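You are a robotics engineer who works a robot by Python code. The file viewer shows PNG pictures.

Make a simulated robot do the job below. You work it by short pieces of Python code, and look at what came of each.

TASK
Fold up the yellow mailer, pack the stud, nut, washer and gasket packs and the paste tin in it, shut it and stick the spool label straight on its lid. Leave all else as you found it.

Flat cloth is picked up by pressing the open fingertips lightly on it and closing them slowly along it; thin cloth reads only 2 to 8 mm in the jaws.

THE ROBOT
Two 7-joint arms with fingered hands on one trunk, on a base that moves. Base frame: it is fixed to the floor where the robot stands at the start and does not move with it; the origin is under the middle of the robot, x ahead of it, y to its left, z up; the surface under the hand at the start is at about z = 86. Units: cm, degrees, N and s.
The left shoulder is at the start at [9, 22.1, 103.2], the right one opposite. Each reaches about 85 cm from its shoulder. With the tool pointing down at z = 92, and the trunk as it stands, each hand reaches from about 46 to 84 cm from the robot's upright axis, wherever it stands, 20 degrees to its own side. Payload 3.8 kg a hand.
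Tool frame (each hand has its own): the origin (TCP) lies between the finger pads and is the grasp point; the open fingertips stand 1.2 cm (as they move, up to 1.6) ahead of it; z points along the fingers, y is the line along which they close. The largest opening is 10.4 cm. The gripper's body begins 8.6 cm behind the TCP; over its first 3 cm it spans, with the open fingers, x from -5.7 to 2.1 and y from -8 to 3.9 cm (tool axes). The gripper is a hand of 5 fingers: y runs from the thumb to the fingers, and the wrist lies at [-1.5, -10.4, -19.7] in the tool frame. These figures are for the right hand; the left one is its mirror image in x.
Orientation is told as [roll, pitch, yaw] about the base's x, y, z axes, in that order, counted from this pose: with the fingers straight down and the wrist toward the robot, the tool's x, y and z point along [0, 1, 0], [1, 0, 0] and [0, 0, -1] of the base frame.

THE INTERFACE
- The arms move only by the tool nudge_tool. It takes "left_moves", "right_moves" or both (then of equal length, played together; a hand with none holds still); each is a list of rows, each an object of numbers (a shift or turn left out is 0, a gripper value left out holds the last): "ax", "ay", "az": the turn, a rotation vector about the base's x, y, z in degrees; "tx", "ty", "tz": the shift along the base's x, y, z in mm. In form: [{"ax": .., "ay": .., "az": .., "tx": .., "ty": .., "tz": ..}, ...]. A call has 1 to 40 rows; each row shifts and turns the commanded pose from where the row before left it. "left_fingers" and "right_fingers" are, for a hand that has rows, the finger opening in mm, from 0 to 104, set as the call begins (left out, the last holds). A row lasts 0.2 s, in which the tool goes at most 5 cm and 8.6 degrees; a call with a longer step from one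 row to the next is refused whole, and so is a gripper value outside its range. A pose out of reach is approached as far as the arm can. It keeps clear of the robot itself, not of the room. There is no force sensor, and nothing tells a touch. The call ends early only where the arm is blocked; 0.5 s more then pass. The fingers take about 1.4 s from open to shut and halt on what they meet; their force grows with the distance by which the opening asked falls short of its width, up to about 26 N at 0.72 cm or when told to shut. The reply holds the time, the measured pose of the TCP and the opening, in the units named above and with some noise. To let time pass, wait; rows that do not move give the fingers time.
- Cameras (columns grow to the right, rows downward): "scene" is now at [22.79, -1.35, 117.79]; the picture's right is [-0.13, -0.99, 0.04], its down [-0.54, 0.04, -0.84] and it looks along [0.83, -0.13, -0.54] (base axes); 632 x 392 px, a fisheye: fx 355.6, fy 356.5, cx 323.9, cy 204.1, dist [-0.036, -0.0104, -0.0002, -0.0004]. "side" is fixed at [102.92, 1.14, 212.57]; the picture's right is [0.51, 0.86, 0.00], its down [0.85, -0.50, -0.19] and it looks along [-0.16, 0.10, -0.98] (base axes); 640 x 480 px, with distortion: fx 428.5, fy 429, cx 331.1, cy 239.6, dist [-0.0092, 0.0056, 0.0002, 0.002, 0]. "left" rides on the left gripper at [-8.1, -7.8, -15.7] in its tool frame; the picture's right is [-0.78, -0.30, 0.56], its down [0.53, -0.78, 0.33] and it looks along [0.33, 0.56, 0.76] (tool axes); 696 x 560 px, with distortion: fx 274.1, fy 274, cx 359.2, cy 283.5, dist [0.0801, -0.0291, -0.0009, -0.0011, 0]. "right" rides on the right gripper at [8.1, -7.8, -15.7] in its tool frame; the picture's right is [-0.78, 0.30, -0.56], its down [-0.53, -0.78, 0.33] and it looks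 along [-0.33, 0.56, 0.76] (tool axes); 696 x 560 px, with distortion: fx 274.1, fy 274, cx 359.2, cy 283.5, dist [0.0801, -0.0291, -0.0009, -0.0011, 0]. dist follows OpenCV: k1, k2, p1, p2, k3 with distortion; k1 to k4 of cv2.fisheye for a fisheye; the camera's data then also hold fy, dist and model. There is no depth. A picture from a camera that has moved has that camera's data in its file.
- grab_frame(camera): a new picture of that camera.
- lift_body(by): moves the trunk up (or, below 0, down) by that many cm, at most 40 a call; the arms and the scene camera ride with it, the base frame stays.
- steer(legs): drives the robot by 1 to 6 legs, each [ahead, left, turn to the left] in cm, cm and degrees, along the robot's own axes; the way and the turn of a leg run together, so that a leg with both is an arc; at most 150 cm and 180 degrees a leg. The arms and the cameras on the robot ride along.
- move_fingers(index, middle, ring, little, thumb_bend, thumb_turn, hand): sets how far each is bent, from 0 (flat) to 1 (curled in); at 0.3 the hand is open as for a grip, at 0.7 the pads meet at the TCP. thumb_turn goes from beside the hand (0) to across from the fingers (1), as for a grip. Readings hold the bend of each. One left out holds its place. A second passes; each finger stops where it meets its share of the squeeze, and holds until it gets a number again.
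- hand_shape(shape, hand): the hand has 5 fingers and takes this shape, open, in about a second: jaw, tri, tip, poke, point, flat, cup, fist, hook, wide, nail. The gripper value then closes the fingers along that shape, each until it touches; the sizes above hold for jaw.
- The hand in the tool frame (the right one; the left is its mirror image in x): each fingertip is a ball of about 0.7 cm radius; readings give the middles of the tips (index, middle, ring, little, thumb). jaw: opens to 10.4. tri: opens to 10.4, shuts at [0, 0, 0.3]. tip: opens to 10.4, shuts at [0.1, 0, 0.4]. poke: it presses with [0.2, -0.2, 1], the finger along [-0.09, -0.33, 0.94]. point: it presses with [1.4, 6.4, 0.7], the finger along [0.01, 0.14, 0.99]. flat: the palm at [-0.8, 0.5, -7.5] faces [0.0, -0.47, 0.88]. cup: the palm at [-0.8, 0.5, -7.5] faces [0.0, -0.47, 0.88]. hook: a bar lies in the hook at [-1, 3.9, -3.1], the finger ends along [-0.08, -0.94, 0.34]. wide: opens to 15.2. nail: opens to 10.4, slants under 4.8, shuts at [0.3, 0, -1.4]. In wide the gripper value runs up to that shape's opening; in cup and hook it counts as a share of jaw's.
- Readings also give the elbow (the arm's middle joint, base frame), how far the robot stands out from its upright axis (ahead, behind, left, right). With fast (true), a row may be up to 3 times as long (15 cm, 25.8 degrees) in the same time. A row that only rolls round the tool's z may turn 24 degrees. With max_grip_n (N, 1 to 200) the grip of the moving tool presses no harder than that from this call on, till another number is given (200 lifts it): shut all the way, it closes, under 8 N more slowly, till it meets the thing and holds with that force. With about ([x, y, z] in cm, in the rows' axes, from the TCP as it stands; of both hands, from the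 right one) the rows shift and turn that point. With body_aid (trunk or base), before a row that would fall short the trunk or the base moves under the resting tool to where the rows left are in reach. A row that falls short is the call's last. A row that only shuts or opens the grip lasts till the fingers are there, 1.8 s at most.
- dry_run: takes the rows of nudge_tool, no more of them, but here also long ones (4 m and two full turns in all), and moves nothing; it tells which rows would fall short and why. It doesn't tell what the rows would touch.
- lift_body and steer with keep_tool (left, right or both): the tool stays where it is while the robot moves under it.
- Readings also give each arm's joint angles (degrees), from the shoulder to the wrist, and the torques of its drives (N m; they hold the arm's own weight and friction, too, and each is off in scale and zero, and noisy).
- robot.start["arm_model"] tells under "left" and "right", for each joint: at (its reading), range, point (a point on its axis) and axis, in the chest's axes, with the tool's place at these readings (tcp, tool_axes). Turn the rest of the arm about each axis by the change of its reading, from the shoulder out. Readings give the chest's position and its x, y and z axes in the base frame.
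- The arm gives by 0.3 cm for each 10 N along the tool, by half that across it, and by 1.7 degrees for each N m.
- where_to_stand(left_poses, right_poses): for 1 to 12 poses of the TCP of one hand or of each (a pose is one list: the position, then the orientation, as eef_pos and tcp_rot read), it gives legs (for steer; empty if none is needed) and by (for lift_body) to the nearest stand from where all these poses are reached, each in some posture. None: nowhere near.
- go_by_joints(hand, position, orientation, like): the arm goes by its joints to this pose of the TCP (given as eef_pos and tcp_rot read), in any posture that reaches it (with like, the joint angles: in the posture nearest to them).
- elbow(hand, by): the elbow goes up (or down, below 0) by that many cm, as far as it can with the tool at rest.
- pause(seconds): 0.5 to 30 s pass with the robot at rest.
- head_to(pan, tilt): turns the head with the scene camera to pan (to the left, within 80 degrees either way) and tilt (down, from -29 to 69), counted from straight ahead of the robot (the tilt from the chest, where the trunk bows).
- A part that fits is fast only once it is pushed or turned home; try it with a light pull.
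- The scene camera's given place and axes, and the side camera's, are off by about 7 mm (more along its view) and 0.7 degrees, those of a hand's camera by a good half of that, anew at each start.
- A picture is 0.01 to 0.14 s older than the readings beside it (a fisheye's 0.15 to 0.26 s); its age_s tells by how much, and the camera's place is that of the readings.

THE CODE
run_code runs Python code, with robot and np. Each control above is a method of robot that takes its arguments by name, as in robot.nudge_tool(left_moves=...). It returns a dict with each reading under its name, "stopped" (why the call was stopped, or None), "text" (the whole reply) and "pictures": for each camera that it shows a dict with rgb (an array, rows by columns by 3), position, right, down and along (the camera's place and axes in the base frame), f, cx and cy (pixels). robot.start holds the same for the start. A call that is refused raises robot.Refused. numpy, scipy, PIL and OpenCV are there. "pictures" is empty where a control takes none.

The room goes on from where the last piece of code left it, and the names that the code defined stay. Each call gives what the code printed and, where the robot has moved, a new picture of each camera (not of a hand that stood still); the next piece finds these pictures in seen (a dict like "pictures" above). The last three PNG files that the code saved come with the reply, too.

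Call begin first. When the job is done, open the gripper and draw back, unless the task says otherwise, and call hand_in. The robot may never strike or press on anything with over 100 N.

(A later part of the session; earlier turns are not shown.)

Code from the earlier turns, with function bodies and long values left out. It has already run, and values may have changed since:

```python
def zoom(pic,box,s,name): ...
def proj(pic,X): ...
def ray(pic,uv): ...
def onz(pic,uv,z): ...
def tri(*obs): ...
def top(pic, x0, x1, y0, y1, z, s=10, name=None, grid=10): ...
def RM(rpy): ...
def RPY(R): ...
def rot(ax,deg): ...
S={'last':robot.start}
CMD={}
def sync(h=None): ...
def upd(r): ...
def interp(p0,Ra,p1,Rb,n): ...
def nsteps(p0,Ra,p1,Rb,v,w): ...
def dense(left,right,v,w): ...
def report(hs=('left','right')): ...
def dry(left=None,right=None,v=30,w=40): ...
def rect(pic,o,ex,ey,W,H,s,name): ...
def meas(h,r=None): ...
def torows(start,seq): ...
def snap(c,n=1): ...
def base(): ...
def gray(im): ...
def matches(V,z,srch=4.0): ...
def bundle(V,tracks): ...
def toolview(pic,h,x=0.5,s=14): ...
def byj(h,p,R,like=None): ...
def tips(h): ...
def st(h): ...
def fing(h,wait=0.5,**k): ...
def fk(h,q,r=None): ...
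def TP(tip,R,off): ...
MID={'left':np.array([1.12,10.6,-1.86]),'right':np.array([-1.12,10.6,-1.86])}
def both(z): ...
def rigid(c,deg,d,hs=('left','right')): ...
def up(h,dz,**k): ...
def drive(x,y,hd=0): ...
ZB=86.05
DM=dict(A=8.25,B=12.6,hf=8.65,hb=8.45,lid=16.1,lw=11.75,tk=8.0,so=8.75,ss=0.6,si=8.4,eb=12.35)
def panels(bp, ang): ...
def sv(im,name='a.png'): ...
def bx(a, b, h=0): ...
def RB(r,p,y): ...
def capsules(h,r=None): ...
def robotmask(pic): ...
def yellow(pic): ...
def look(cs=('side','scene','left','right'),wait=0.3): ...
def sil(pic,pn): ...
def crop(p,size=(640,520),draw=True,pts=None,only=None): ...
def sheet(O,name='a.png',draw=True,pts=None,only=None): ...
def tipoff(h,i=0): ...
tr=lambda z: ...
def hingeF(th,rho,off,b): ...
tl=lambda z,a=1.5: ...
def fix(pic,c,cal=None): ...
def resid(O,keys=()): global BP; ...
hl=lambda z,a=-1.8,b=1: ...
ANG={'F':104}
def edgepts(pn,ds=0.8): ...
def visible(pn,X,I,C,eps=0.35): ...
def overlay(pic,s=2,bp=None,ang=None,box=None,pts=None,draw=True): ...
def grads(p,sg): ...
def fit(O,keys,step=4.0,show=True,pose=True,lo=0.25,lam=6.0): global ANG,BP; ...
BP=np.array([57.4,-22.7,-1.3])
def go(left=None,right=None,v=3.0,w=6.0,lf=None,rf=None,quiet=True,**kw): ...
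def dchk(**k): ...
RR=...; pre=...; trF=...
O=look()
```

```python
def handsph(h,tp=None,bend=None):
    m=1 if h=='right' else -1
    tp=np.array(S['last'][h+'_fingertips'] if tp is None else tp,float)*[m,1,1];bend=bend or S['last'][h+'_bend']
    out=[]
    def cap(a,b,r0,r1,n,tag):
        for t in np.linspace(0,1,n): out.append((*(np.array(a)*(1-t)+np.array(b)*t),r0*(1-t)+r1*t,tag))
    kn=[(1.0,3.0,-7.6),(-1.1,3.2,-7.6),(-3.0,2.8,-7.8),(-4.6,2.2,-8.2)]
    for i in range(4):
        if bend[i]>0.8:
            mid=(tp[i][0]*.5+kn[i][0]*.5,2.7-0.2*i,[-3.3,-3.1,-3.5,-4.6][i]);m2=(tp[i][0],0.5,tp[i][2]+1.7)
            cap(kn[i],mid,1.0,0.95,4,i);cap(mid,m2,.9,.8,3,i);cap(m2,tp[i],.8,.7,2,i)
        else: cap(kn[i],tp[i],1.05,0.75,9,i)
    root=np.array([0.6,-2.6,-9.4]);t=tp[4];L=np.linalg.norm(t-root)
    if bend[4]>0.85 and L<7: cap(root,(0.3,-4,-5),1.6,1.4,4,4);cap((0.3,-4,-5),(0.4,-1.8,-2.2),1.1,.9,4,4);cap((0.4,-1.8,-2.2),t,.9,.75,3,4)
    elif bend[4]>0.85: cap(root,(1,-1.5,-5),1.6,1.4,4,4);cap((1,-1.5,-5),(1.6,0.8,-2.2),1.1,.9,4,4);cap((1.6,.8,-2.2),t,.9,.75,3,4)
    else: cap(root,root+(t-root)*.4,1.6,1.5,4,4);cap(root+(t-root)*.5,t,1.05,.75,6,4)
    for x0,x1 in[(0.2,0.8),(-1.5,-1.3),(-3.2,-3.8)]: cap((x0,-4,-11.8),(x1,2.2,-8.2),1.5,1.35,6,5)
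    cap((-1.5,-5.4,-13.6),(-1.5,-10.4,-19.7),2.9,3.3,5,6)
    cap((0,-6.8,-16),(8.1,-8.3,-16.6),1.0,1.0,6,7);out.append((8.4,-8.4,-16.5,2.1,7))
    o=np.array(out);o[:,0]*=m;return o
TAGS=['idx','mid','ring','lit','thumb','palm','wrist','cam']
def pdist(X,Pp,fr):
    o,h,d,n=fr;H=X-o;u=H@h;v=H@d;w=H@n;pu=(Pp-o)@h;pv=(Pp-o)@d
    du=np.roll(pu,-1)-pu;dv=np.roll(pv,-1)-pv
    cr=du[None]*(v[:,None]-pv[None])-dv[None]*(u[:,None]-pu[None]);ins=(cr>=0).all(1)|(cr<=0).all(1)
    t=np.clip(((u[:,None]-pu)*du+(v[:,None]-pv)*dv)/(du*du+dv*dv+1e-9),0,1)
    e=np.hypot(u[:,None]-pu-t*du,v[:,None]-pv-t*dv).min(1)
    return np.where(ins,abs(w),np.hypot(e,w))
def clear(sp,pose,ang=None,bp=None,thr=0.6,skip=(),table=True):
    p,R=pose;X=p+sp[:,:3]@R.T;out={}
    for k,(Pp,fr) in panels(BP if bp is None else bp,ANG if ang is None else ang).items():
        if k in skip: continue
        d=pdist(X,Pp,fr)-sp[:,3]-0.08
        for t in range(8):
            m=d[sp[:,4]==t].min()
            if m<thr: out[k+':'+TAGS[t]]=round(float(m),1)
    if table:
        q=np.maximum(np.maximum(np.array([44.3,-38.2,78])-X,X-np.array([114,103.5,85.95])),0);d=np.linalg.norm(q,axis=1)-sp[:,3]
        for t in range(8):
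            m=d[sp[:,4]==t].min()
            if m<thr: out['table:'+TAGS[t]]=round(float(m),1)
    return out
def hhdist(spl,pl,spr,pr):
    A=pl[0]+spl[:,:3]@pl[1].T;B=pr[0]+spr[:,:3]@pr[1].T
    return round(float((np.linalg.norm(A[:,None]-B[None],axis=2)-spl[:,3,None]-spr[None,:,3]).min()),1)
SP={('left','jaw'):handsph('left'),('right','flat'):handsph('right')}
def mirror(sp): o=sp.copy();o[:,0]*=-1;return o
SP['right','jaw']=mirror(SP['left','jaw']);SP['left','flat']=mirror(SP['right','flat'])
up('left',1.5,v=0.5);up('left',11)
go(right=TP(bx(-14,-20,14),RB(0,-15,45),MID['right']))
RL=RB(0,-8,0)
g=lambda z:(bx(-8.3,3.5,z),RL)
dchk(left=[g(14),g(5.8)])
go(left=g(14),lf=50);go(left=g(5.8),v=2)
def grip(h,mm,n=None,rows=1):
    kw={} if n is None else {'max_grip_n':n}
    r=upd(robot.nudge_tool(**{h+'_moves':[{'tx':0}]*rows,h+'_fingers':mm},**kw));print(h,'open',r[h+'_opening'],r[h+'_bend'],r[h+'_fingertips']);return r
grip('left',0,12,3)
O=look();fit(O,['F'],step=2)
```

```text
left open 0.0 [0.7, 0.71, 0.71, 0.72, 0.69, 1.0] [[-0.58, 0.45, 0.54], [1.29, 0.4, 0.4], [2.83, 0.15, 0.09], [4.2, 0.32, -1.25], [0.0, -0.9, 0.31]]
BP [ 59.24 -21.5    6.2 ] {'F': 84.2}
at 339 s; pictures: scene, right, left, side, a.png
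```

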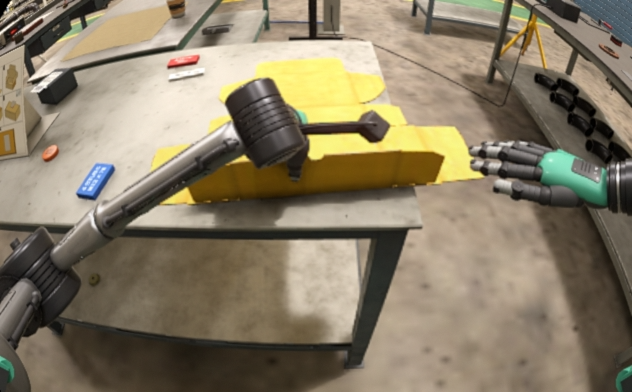

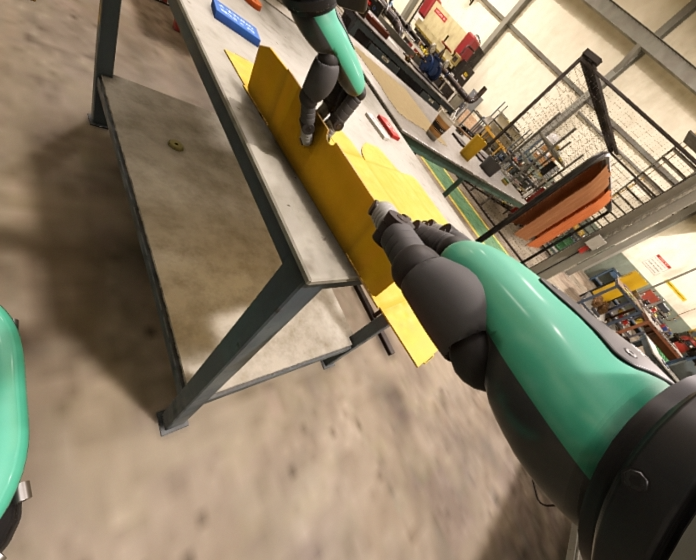

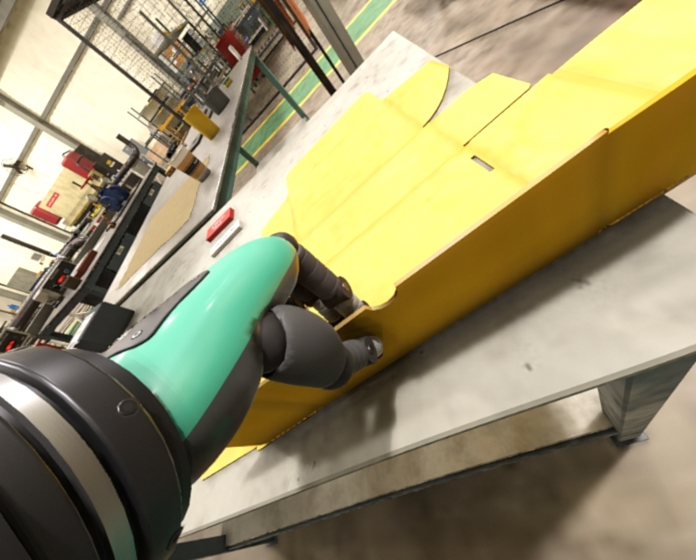

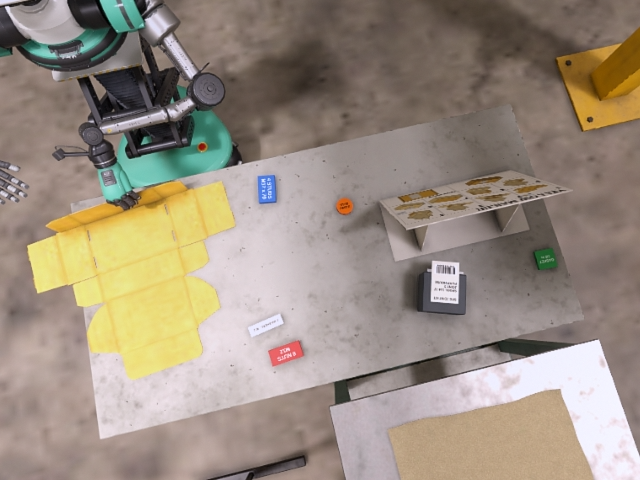

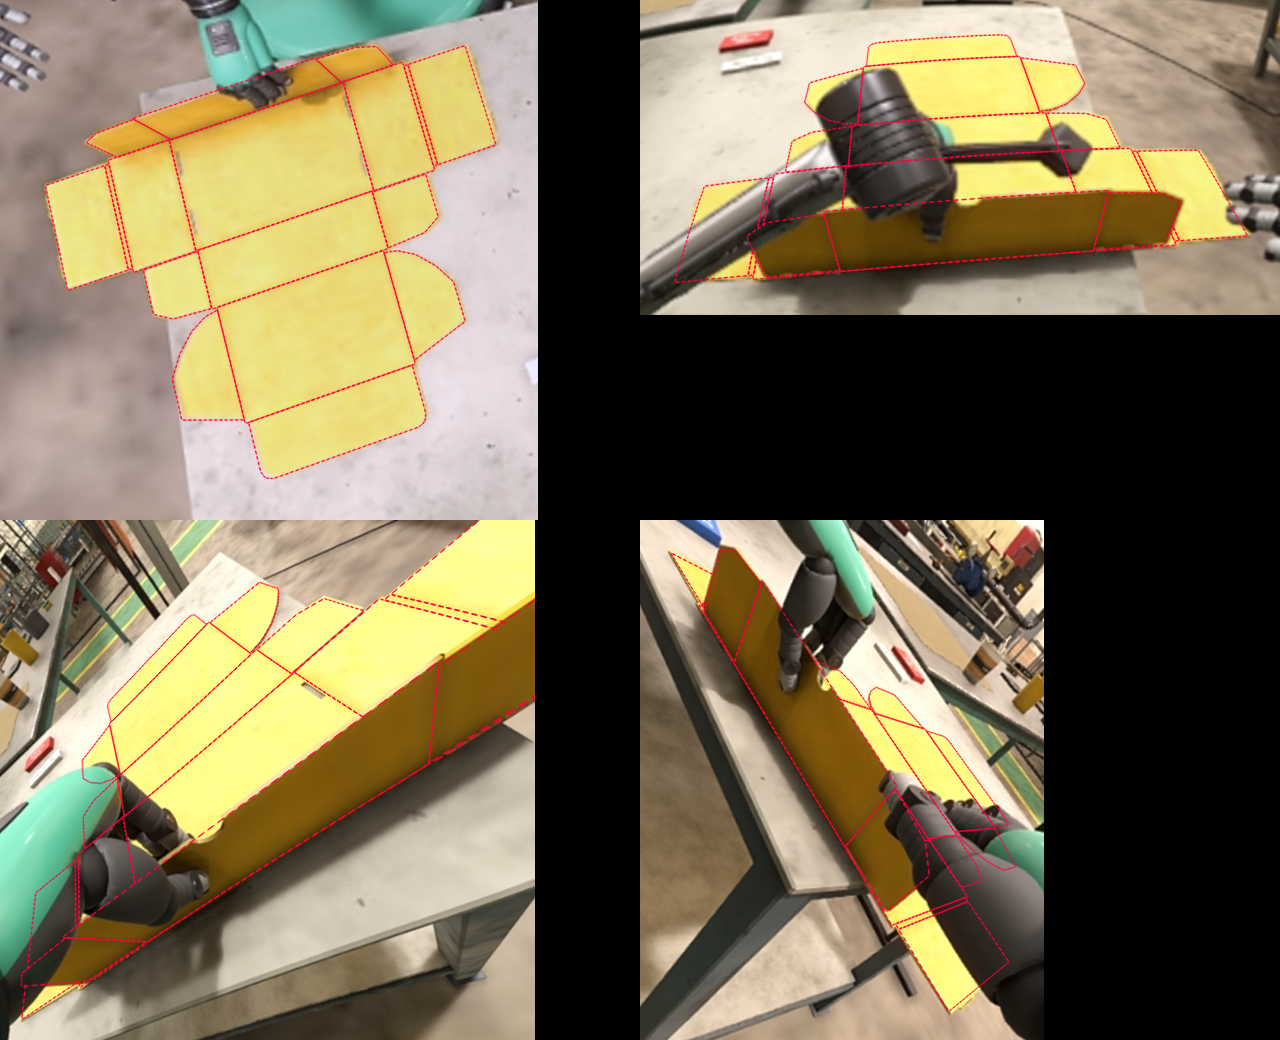

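```python
go(right=TP(bx(-16,-30,14),RB(0,-15,45),MID['right']))
tgt=np.array([55.5,-27.8,0])
g=rigid(BP,tgt[2]-BP[2]-1,[tgt[0]-BP[0],tgt[1]-BP[1],0],['left']);dchk(**g)
go(**g,v=0.6,w=1.0);BP=tgt.copy()
O=look();fit(O,['F'],step=4)
```

```text
BP [ 55.84 -26.97   5.4 ] {'F': 83.8}
at 344 s; pictures: scene, right, left, side, a.png
```

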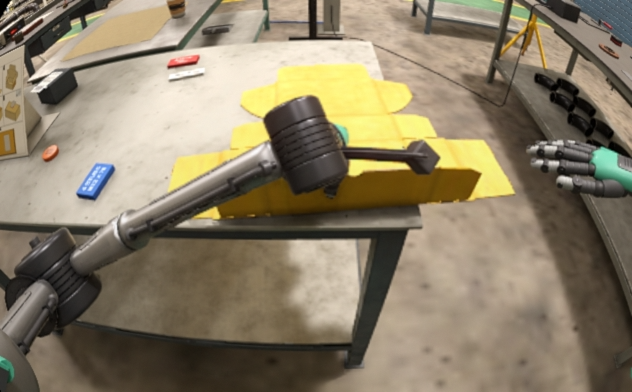

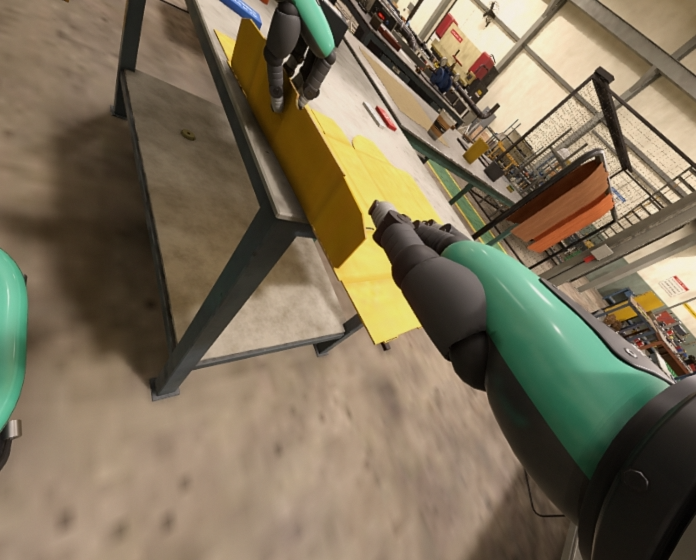

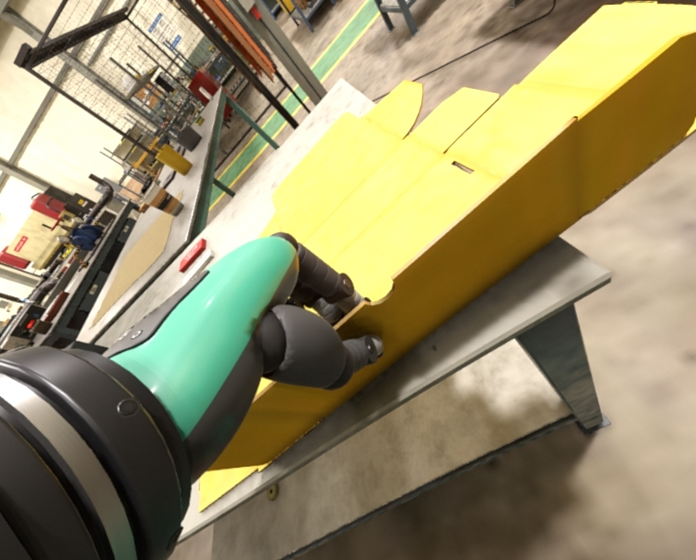

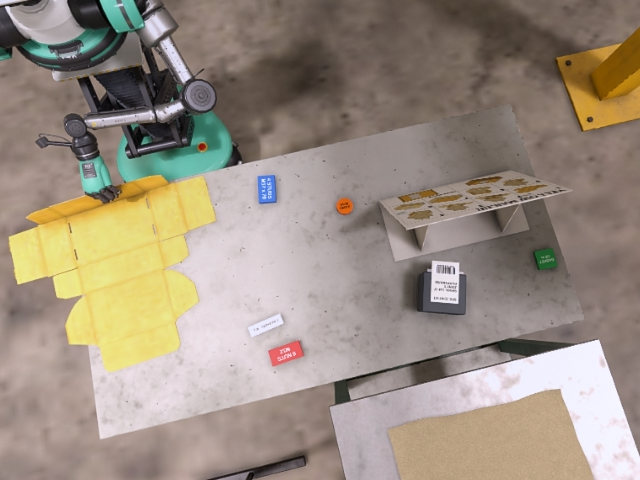

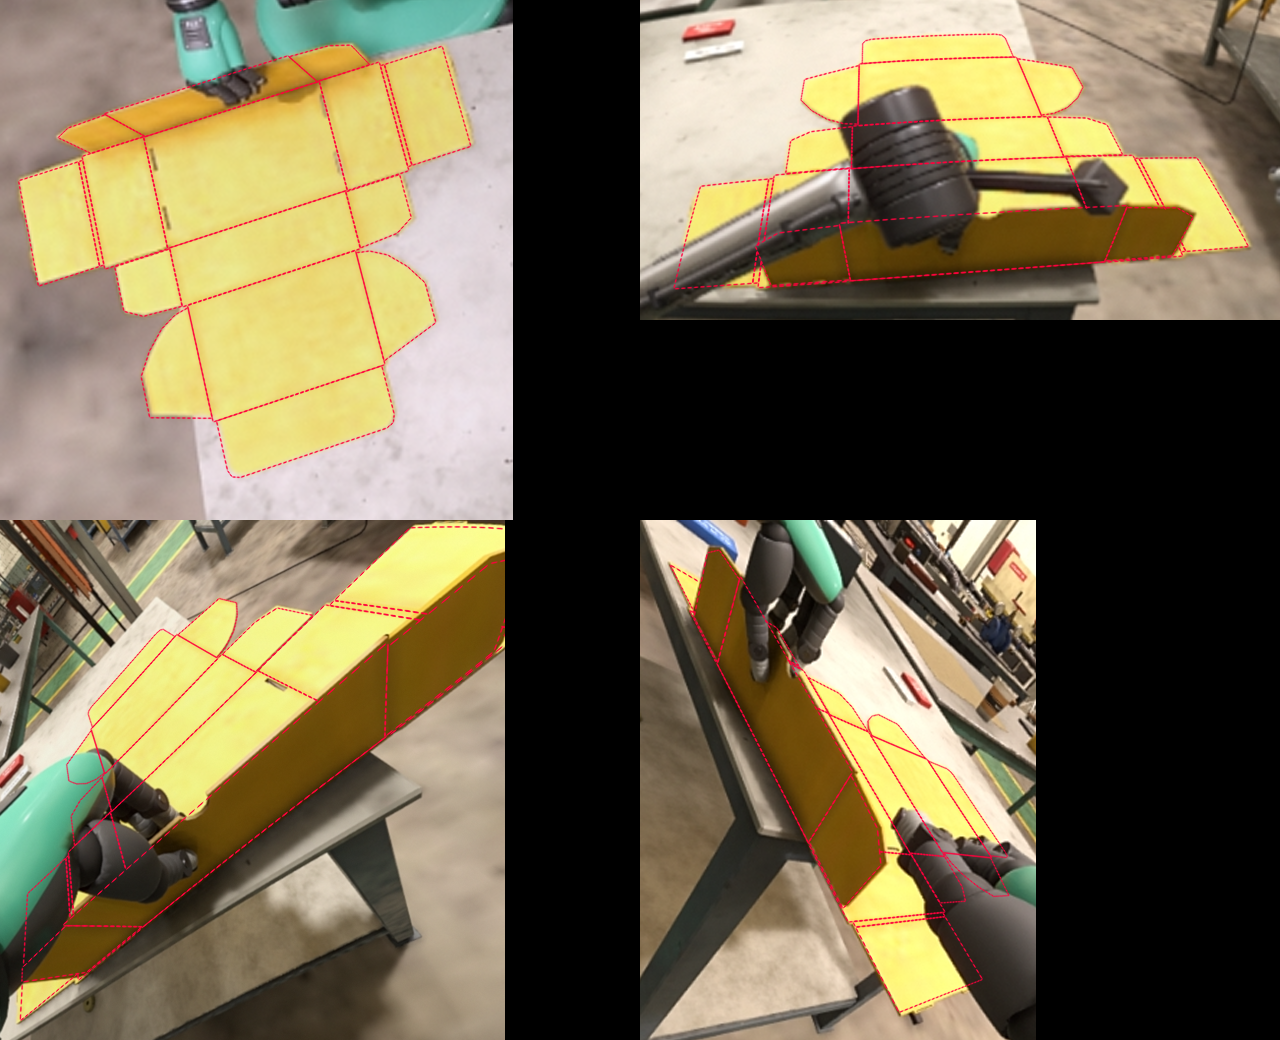

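```python
p=CMD['left'][0]
g=rigid(p,-9,[0,0.3,0],['left']);dchk(**g)
go(**g,v=0.6,w=1.0);BP=np.array([55.5,-27.5,0])
O=look();fit(O,['F'],step=4)
```

```text
BP [ 55.76 -26.94   2.7 ] {'F': 85.2}
at 346 s; pictures: scene, left, side, a.png
```

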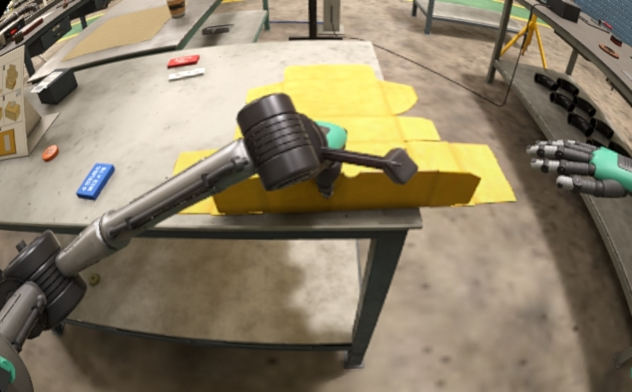

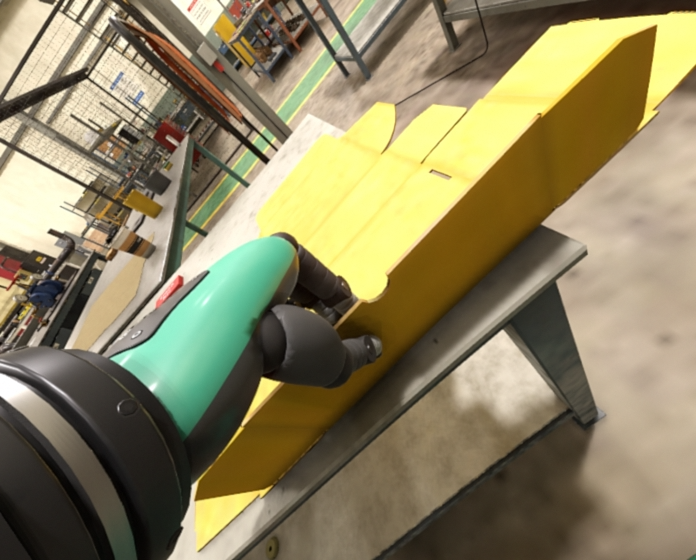

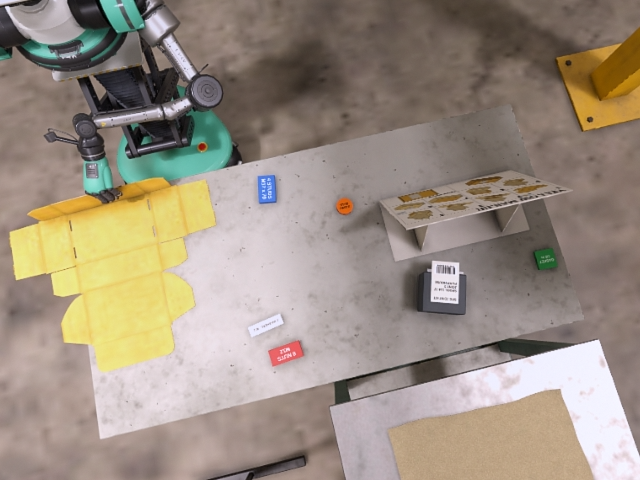

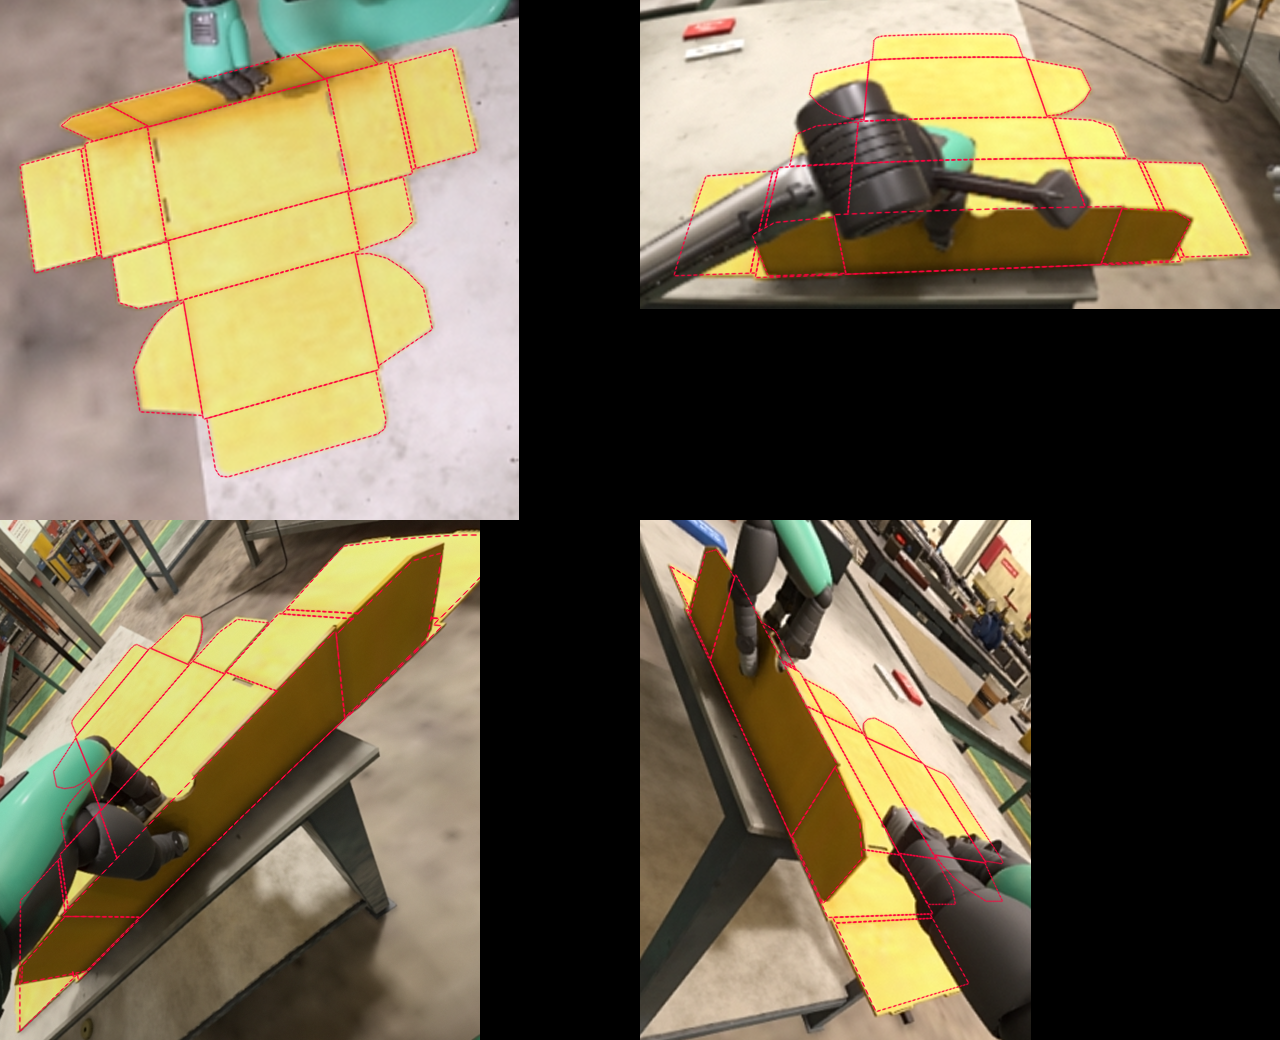

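```python
grip('left',60,None,3);up('left',9)
upd(robot.hand_shape(shape='point',hand='right'));fing('right',1.0,index=0.0)
SP['right','stick']=handsph('right');SP['left','stick']=mirror(SP['right','stick'])
STK={'right':tipoff('right'),'left':tipoff('right')*[-1,1,1]}
go(left=([46,-6,106],RB(0,0,-50)),right=([44,-52,104],RB(0,-15,50)))
drive(9,-34,12)
upd(robot.head_to(pan=-3,tilt=40))
O=look();resid(O,['F']);sheet(O)
```

```text
left open 5.87 [0.47, 0.47, 0.47, 0.47, 0.48, 1.0] [[-0.59, 3.65, 0.42], [1.06, 3.79, 0.43], [2.7, 3.72, 0.03], [4.17, 3.99, -1.12], [-0.02, -3.78, 0.27]]
right [0.07, 1.0, 1.0, 0.99, 0.99, 0.87] [[1.15, 8.7, -1.55], [-1.03, -0.69, -5.8], [-2.44, -0.98, -6.17], [-3.67, -1.04, -6.44], [1.74, 3.12, -2.57]]
base [  8.65 -33.3   12.1 ] [54.8, 36.9, 51.5, 57.7]
BP [ 55.54 -27.35   2.4 ] {'F': 85.5}
BP [ 55.69 -26.9    2.36] {'F': 85.5}
at 358 s; pictures: scene, right, left, side, a.png
```

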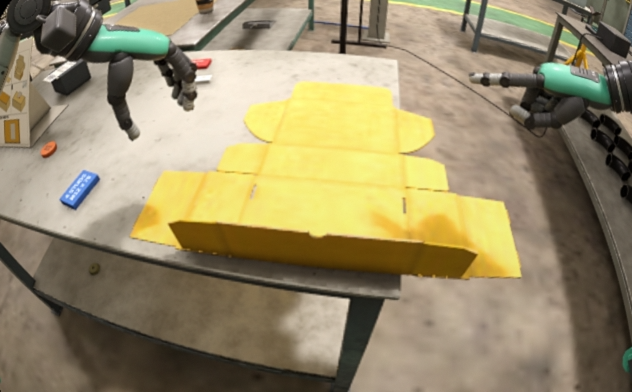

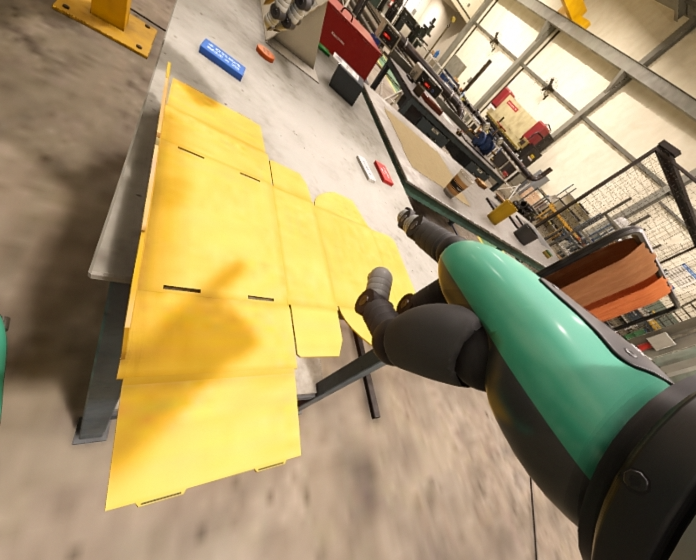

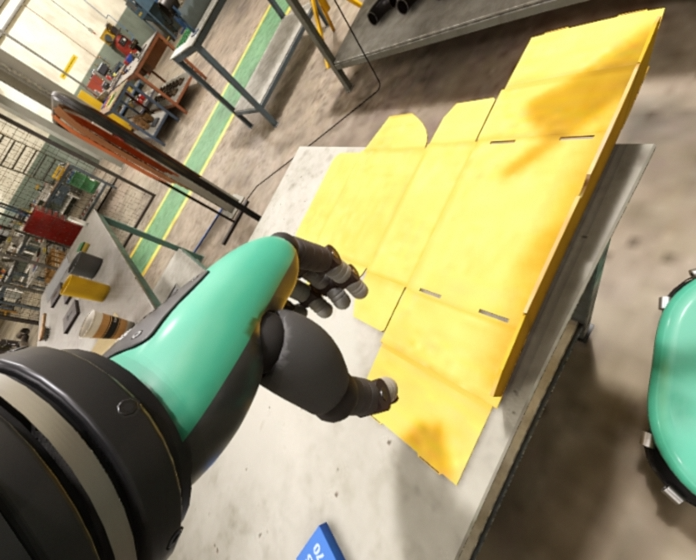

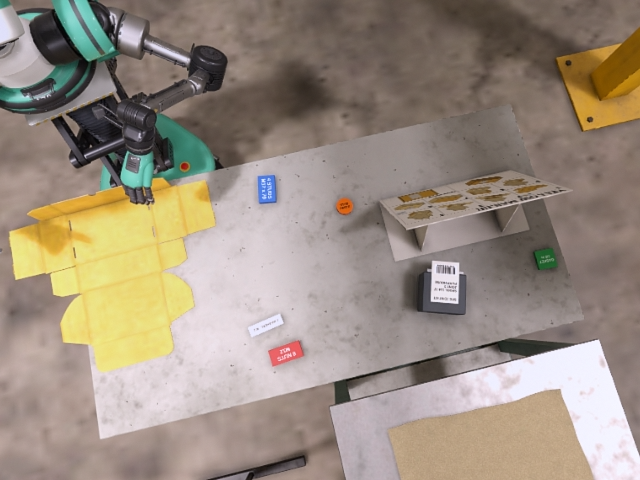

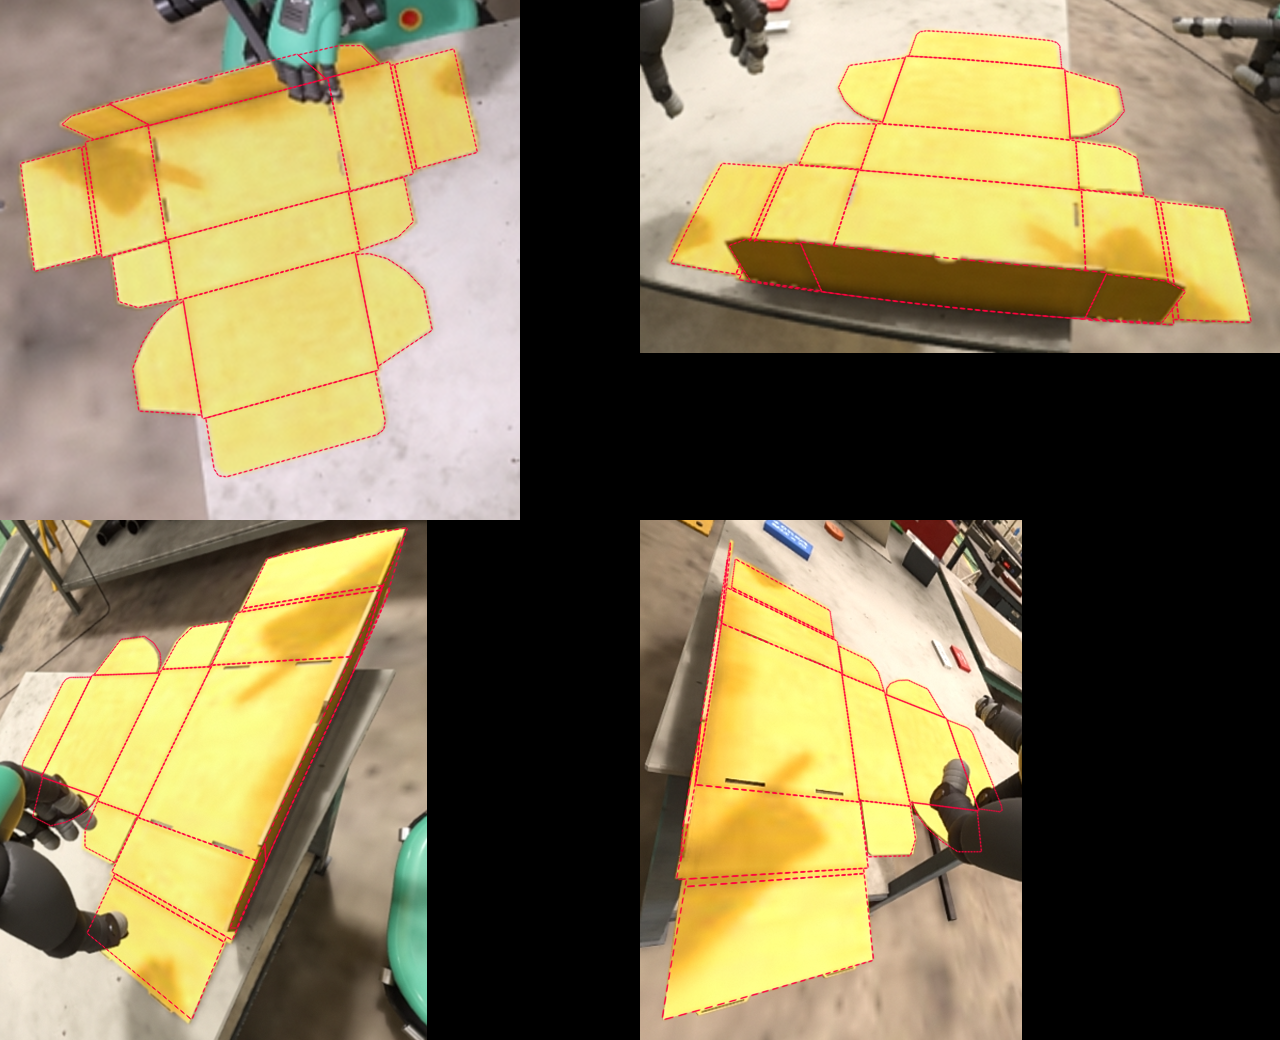

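```python
fing('right',1.0,index=0.0)
SP['right','stick']=handsph('right');SP['left','stick']=mirror(SP['right','stick'])
STK={'right':tipoff('right'),'left':tipoff('right')*[-1,1,1]}
def hingeK(th,rho,off,b):
    t=np.radians(th);return bx(DM['A']+rho*np.cos(t)+off*np.sin(t),b,rho*np.sin(t)-off*np.cos(t))
def trK(th):
    b=np.interp(th,[-20,18,35,60],[-13.6,-13.6,-10.5,-9]);yaw=np.interp(th,[0,30,70,120],[88,92,98,102]);pit=np.interp(th,[0,30,70,120],[-42,-42,-25,-10])
    return TP(hingeK(th,7.2,0.9,b),RB(0,pit,yaw),STK['right'])
RL=RB(0,0,-87)
for th in [-12,0,10,20,30,45,60,75,90,105,118]:
    an=dict(ANG,K=max(th,0))
    print(th,clear(SP['right','stick'],trK(th),an),'|',clear(SP['left','jaw'],hl(1.3,0,2),an,skip=['base'],table=False))
pre0=TP(bx(15,-28,8),RB(0,-42,85),STK['right']);pre1=TP(bx(15,-24,-2.5),RB(0,-42,85),STK['right'])
print(dry(left=[hl(12,0,2),hl(0.3,0,2)],right=[pre0,pre1,trK(-12),trK(20),trK(60),trK(118)])[:300])
```

```text
right [0.0, 1.0, 1.0, 0.99, 0.99, 0.87] [[1.18, 9.76, -2.53], [-1.03, -0.69, -5.8], [-2.44, -0.98, -6.17], [-3.67, -1.04, -6.44], [1.74, 3.12, -2.57]]
-12 {} | {}
0 {'Kr:idx': 0.1} | {}
10 {'Kr:idx': 0.1} | {}
20 {'K:idx': 0.4, 'Kr:idx': 0.1} | {}
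30 {'K:idx': 0.1, 'Kr:idx': 0.1} | {}
45 {'K:idx': 0.1, 'L:idx': 0.6, 'Kr:idx': 0.1, 'Kr:palm': 0.3} | {}
60 {'K:idx': 0.1, 'L:idx': 0.4, 'Kr:idx': 0.1, 'Kr:palm': 0.5, 'Wr:idx': 0.6} | {}
75 {'K:idx': 0.1, 'L:idx': 0.4, 'Kr:idx': 0.3, 'Wr:idx': 0.5} | {}
90 {'K:idx': 0.1, 'L:idx': 0.5, 'Kr:thumb': 0.6} | {}
105 {'K:idx': 0.1, 'Kr:thumb': 0.3} | {'K:lit': 0.4, 'L:lit': -0.2, 'L:palm': 0.1, 'L:wrist': -1.6, 'T:wrist': -0.3, 'Wl:wrist': -1.8}
118 {'K:idx': 0.1, 'Kr:thumb': 0.2} | {'K:ring': 0.1, 'K:lit': -0.9, 'L:ring': -0.9, 'L:lit': -0.5, 'L:palm': -1.6, 'L:wrist': -2.2, 'L:cam': -0.6, 'Wl:wrist': -0.5}
right hand would fall short: row 2, 3, 4, 5 (row 2: the arm is stretched; short by 1.9 cm and 3.0 degrees; another posture of the arm reaches the last pose; with body_aid the robot looks for a place from which the rows are in reach)
left fingertips at the last pose, as now bent (base frame): [[44.0,
at 360 s; pictures: scene, side
```

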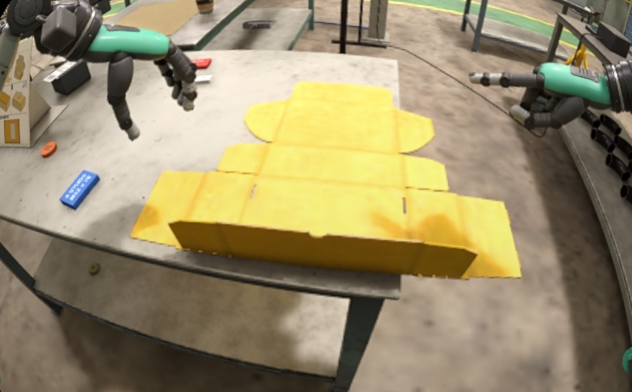

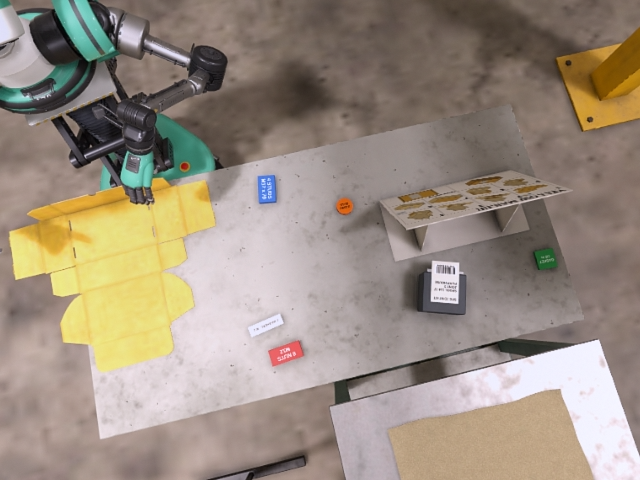

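```python
def minclear(sp,pose,pn,skip=()):
    p,R=pose;X=p+sp[:,:3]@R.T
    return min((pdist(X,Pp,fr)-sp[:,3]-0.08).min() for k,(Pp,fr) in pn.items() if k not in skip)
pn=panels(BP,dict(ANG,F=88,K=120,L=3))
res=[]
for shp,off in [('flat',MID['left']),('stick',STK['left'])]:
  sp=SP['left',shp]
  for a in [-3,-1,1]:
    best=None
    for b in [3,7,10.5]:
      for yaw in [-55,-65,-75,-85]:
        for pit in [-22,-12,0,12]:
          for rl in [-20,0,20]:
            R=RB(0,pit,yaw)@rot([0,.78,.62],rl)
            pose=TP(bx(a,b,0.8),R,off)
            X=pose[0]+sp[:,:3]@R.T;low=np.sort((X[:,2]-sp[:,3]-ZB)[np.linalg.norm(X-bx(a,b,0.8),axis=1)>3.2])[0]
            if low<0.5: continue
            c=minclear(sp,pose,pn,['base','Sl','Il','Ml'])
            if best is None or c>best[0]:best=(round(c,2),b,yaw,pit,rl,round(low,1))
    print(shp,a,best)
r=upd(robot.lift_body(by=-8));sync();print(r['stands out'],r['chest position'])
print(dry(left=[hl(12,0,2),hl(0.3,0,2)],right=[pre0,pre1,trK(-12),trK(20),trK(60),trK(118)])[:300])
```

```text
flat -3 (np.float64(-0.42), 10.5, -85, 12, 20, np.float64(1.7))
flat -1 (np.float64(1.19), 10.5, -85, 0, -20, np.float64(0.7))
flat 1 (np.float64(1.65), 10.5, -75, 0, -20, np.float64(0.7))
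stick -3 (np.float64(1.37), 10.5, -75, 12, 0, np.float64(1.4))
stick -1 (np.float64(1.4), 10.5, -75, 12, -20, np.float64(1.6))
stick 1 (np.float64(1.16), 10.5, -65, 12, -20, np.float64(1.6))
[54.6, 36.9, 51.8, 57.7] [2.58, -35.29, 106.57]
every row is in reach
left fingertips at the last pose, as now bent (base frame): [[44.0, -44.3, 85.9], [45.6, -44.7, 85.9], [47.2, -45.0, 86.3], [48.6, -45.6, 87.5], [46.2, -37.1, 86.0]]
right fingertips at the last pose, as now bent (base frame): [[48.1, -53.1, 92.8], [49.7, -64.0, 94.1], [51.1, -
at 362 s; pictures: scene, right, left, side
```

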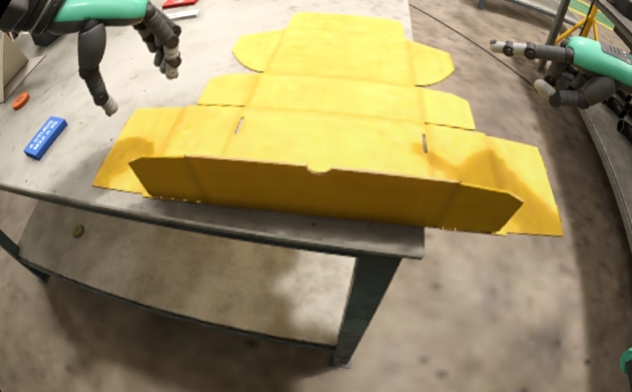

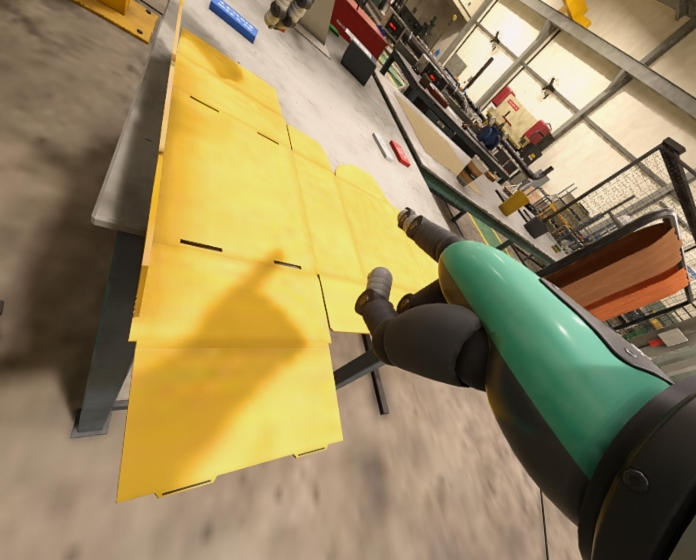

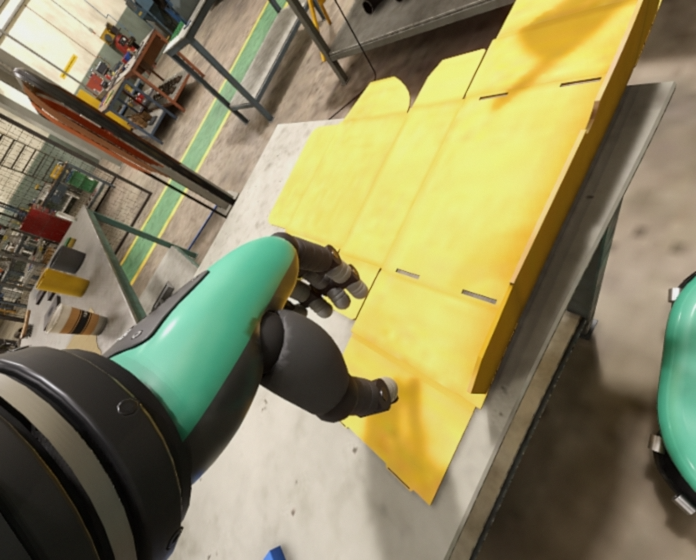

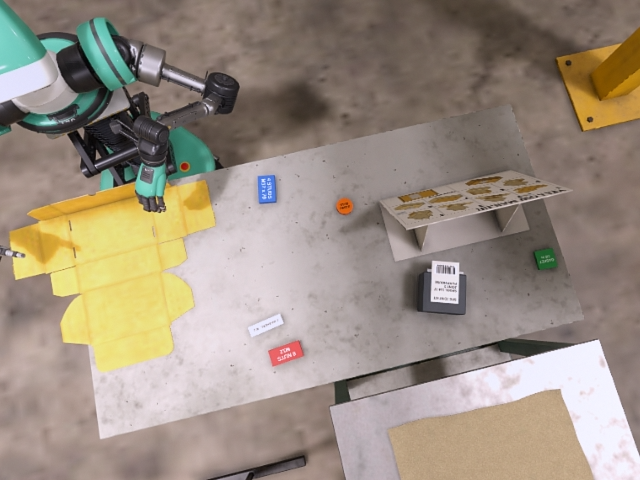

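```python
sp=SP['left','flat']
for a in [1,2.5]:
  for yaw in [-15,-30,-45]:
    for pit in [5,12,20]:
        pose=TP(bx(a,-6.5,0.8),RB(0,pit,yaw),MID['left'])
        X=pose[0]+sp[:,:3]@pose[1].T
        c=clear(sp,pose,dict(F=88,K=120,L=3),thr=1.5,skip=['base'],table=False)
        t=dry(left=[(pose[0]+[0,0,12],pose[1]),pose]).split('\n')[0][:90]
        print(a,yaw,pit,c,t)
```

```text
1 -15 5 {'F:idx': 1.0, 'F:thumb': -1.2, 'F:palm': -1.1} every row is in reach
1 -15 12 {'F:thumb': -1.1, 'F:palm': 0.3} every row is in reach
1 -15 20 {'F:thumb': 0.3, 'T:wrist': 0.6} every row is in reach
1 -30 5 {'F:idx': 1.2, 'F:thumb': -1.4, 'F:palm': -0.6} every row is in reach
1 -30 12 {'F:thumb': -1.0, 'F:palm': 0.6} every row is in reach
1 -30 20 {'F:thumb': 0.3, 'L:wrist': 1.4, 'T:wrist': -0.6} every row is in reach
1 -45 5 {'F:thumb': -1.5, 'F:palm': -0.0} every row is in reach
1 -45 12 {'F:thumb': -0.4, 'F:palm': 1.3, 'T:wrist': 0.6} every row is in reach
1 -45 20 {'F:thumb': 0.8, 'L:lit': 1.5, 'L:wrist': -0.5, 'T:wrist': -2.5} every row is in reach
2.5 -15 5 {'F:thumb': -1.3, 'F:palm': -0.3} every row is in reach
2.5 -15 12 {'F:thumb': -0.2, 'F:palm': 1.3} every row is in reach
2.5 -15 20 {'F:thumb': 1.5, 'L:wrist': 1.2, 'T:wrist': -0.6} every row is in reach
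2.5 -30 5 {'F:thumb': -1.5, 'F:palm': 0.2} every row is in reach
2.5 -30 12 {'F:thumb': 0.0} every row is in reach
2.5 -30 20 {'L:wrist': 0.1, 'T:wrist': -1.9} every row is in reach
2.5 -45 5 {'F:thumb': -0.4, 'F:palm': 1.0} every row is in reach
2.5 -45 12 {'F:thumb': 0.9, 'K:lit': 1.5, 'L:lit': 1.4, 'L:wrist': 0.4, 'T:wrist': -0.7} every row is in reach
2.5 -45 20 {'K:lit': 0.8, 'L:ring': 1.2, 'L:lit': 0.2, 'L:palm': 0.3, 'L:wrist': -2.0, 'L:cam': 0.8, 'T:wrist': -3.0, 'T:cam': 0.8} every row is in reach
at 362 s; pictures: scene, side
```

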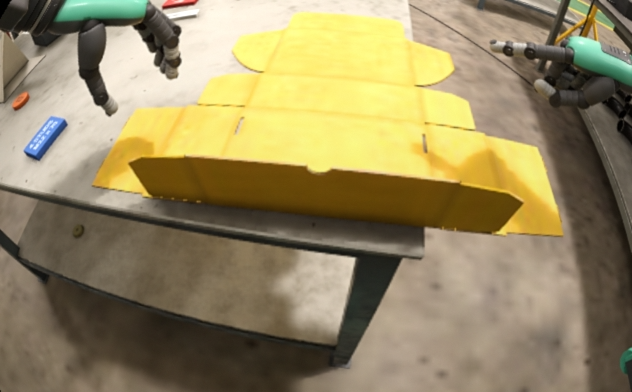

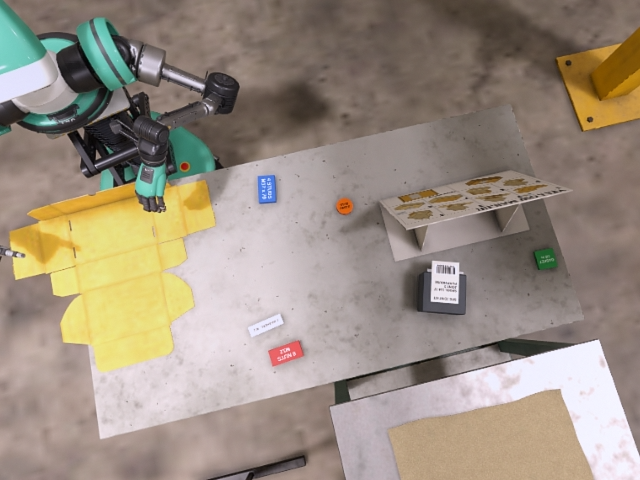

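```python
def pathclear(h,sp,way,ang=None,thr=0.5,skip=(),table=True,start=None):
    cur=start or CMD[h];out={}
    if isinstance(way,tuple):way=[way]
    for i,(p,R) in enumerate(way):
        p=cur[0] if p is None else np.array(p,float);R=cur[1] if R is None else R
        for ps in interp(*cur,p,R,nsteps(*cur,p,R,1.5,6)):
            for k,v in clear(sp,ps,ang,thr=thr,skip=skip,table=table).items():
                if v<out.get((i,k),9):out[(i,k)]=v
        cur=(p,R)
    return out
up('left',6);upd(robot.hand_shape(shape='flat',hand='left'));upd(robot.pause(seconds=0.7))
RL=RB(0,14,-15);hk=lambda z:TP(bx(3.8,-6.5,z),RL,MID['left'])
wl=[hk(12),hk(2)];wr=[pre0,pre1,trK(-14)]
print(pathclear('left',SP['left','flat'],wl),pathclear('right',SP['right','stick'],wr))
dchk(left=wl,right=wr)
go(left=wl[0],right=wr[0]);go(left=wl[1],right=wr[1],v=2)
go(left=hk(-0.4),v=0.5);st('left')
go(right=wr[2],v=1.5)
O=look();fit(O,['F'],step=2,show=False);sheet(O,'a.png')
go(right=[trK(t) for t in range(-7,46,5)],v=0.7,w=3);st('right');st('left');ANG['K']=43
O=look();fit(O,['F','K','L','Kr'],step=4,show=False);sheet(O,'b.png')
```

```text
{} {}
left cmd [ 48.89 -32.44  86.41] err [ 0.06 -0.11  0.47] rot [-0.5 -1.5  0.1] bend [0.0, 0.0, 0.0, 0.0, 0.7, 0.0] tipz [87.13 86.8  87.15 88.78 90.34] tq [9.02, 0.34, 4.18, -1.06, 0.01, 0.04, 0.01]
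BP [ 55.88 -27.39   2.4 ] {'F': 85.2}
right cmd [ 72.29 -42.98  82.47] err [ 0.5  -0.1   0.06] rot [-0.1  0.5 -0.4] bend [0.07, 1.0, 1.0, 0.99, 0.99, 0.87] tipz [89.15 86.78 86.89 87.07 86.46] tq [18.61, 3.32, 8.91, 7.63, 1.45, -1.17, -0.12]
left cmd [ 48.89 -32.44  86.41] err [0.33 0.08 0.58] rot [-0.5 -2.8  0.8] bend [0.0, 0.0, 0.0, 0.0, 0.7, 0.0] tipz [87.45 86.74 87.49 89.09 90.56] tq [7.38, -1.03, 2.33, -0.54, 0.88, 0.62, -0.2]
BP [ 55.28 -27.84   5.17] {'F': 86.0, 'K': 41.8, 'L': -4.8, 'Kr': 7.2}
at 377 s; pictures: scene, right, left, side, a.png, b.png
```

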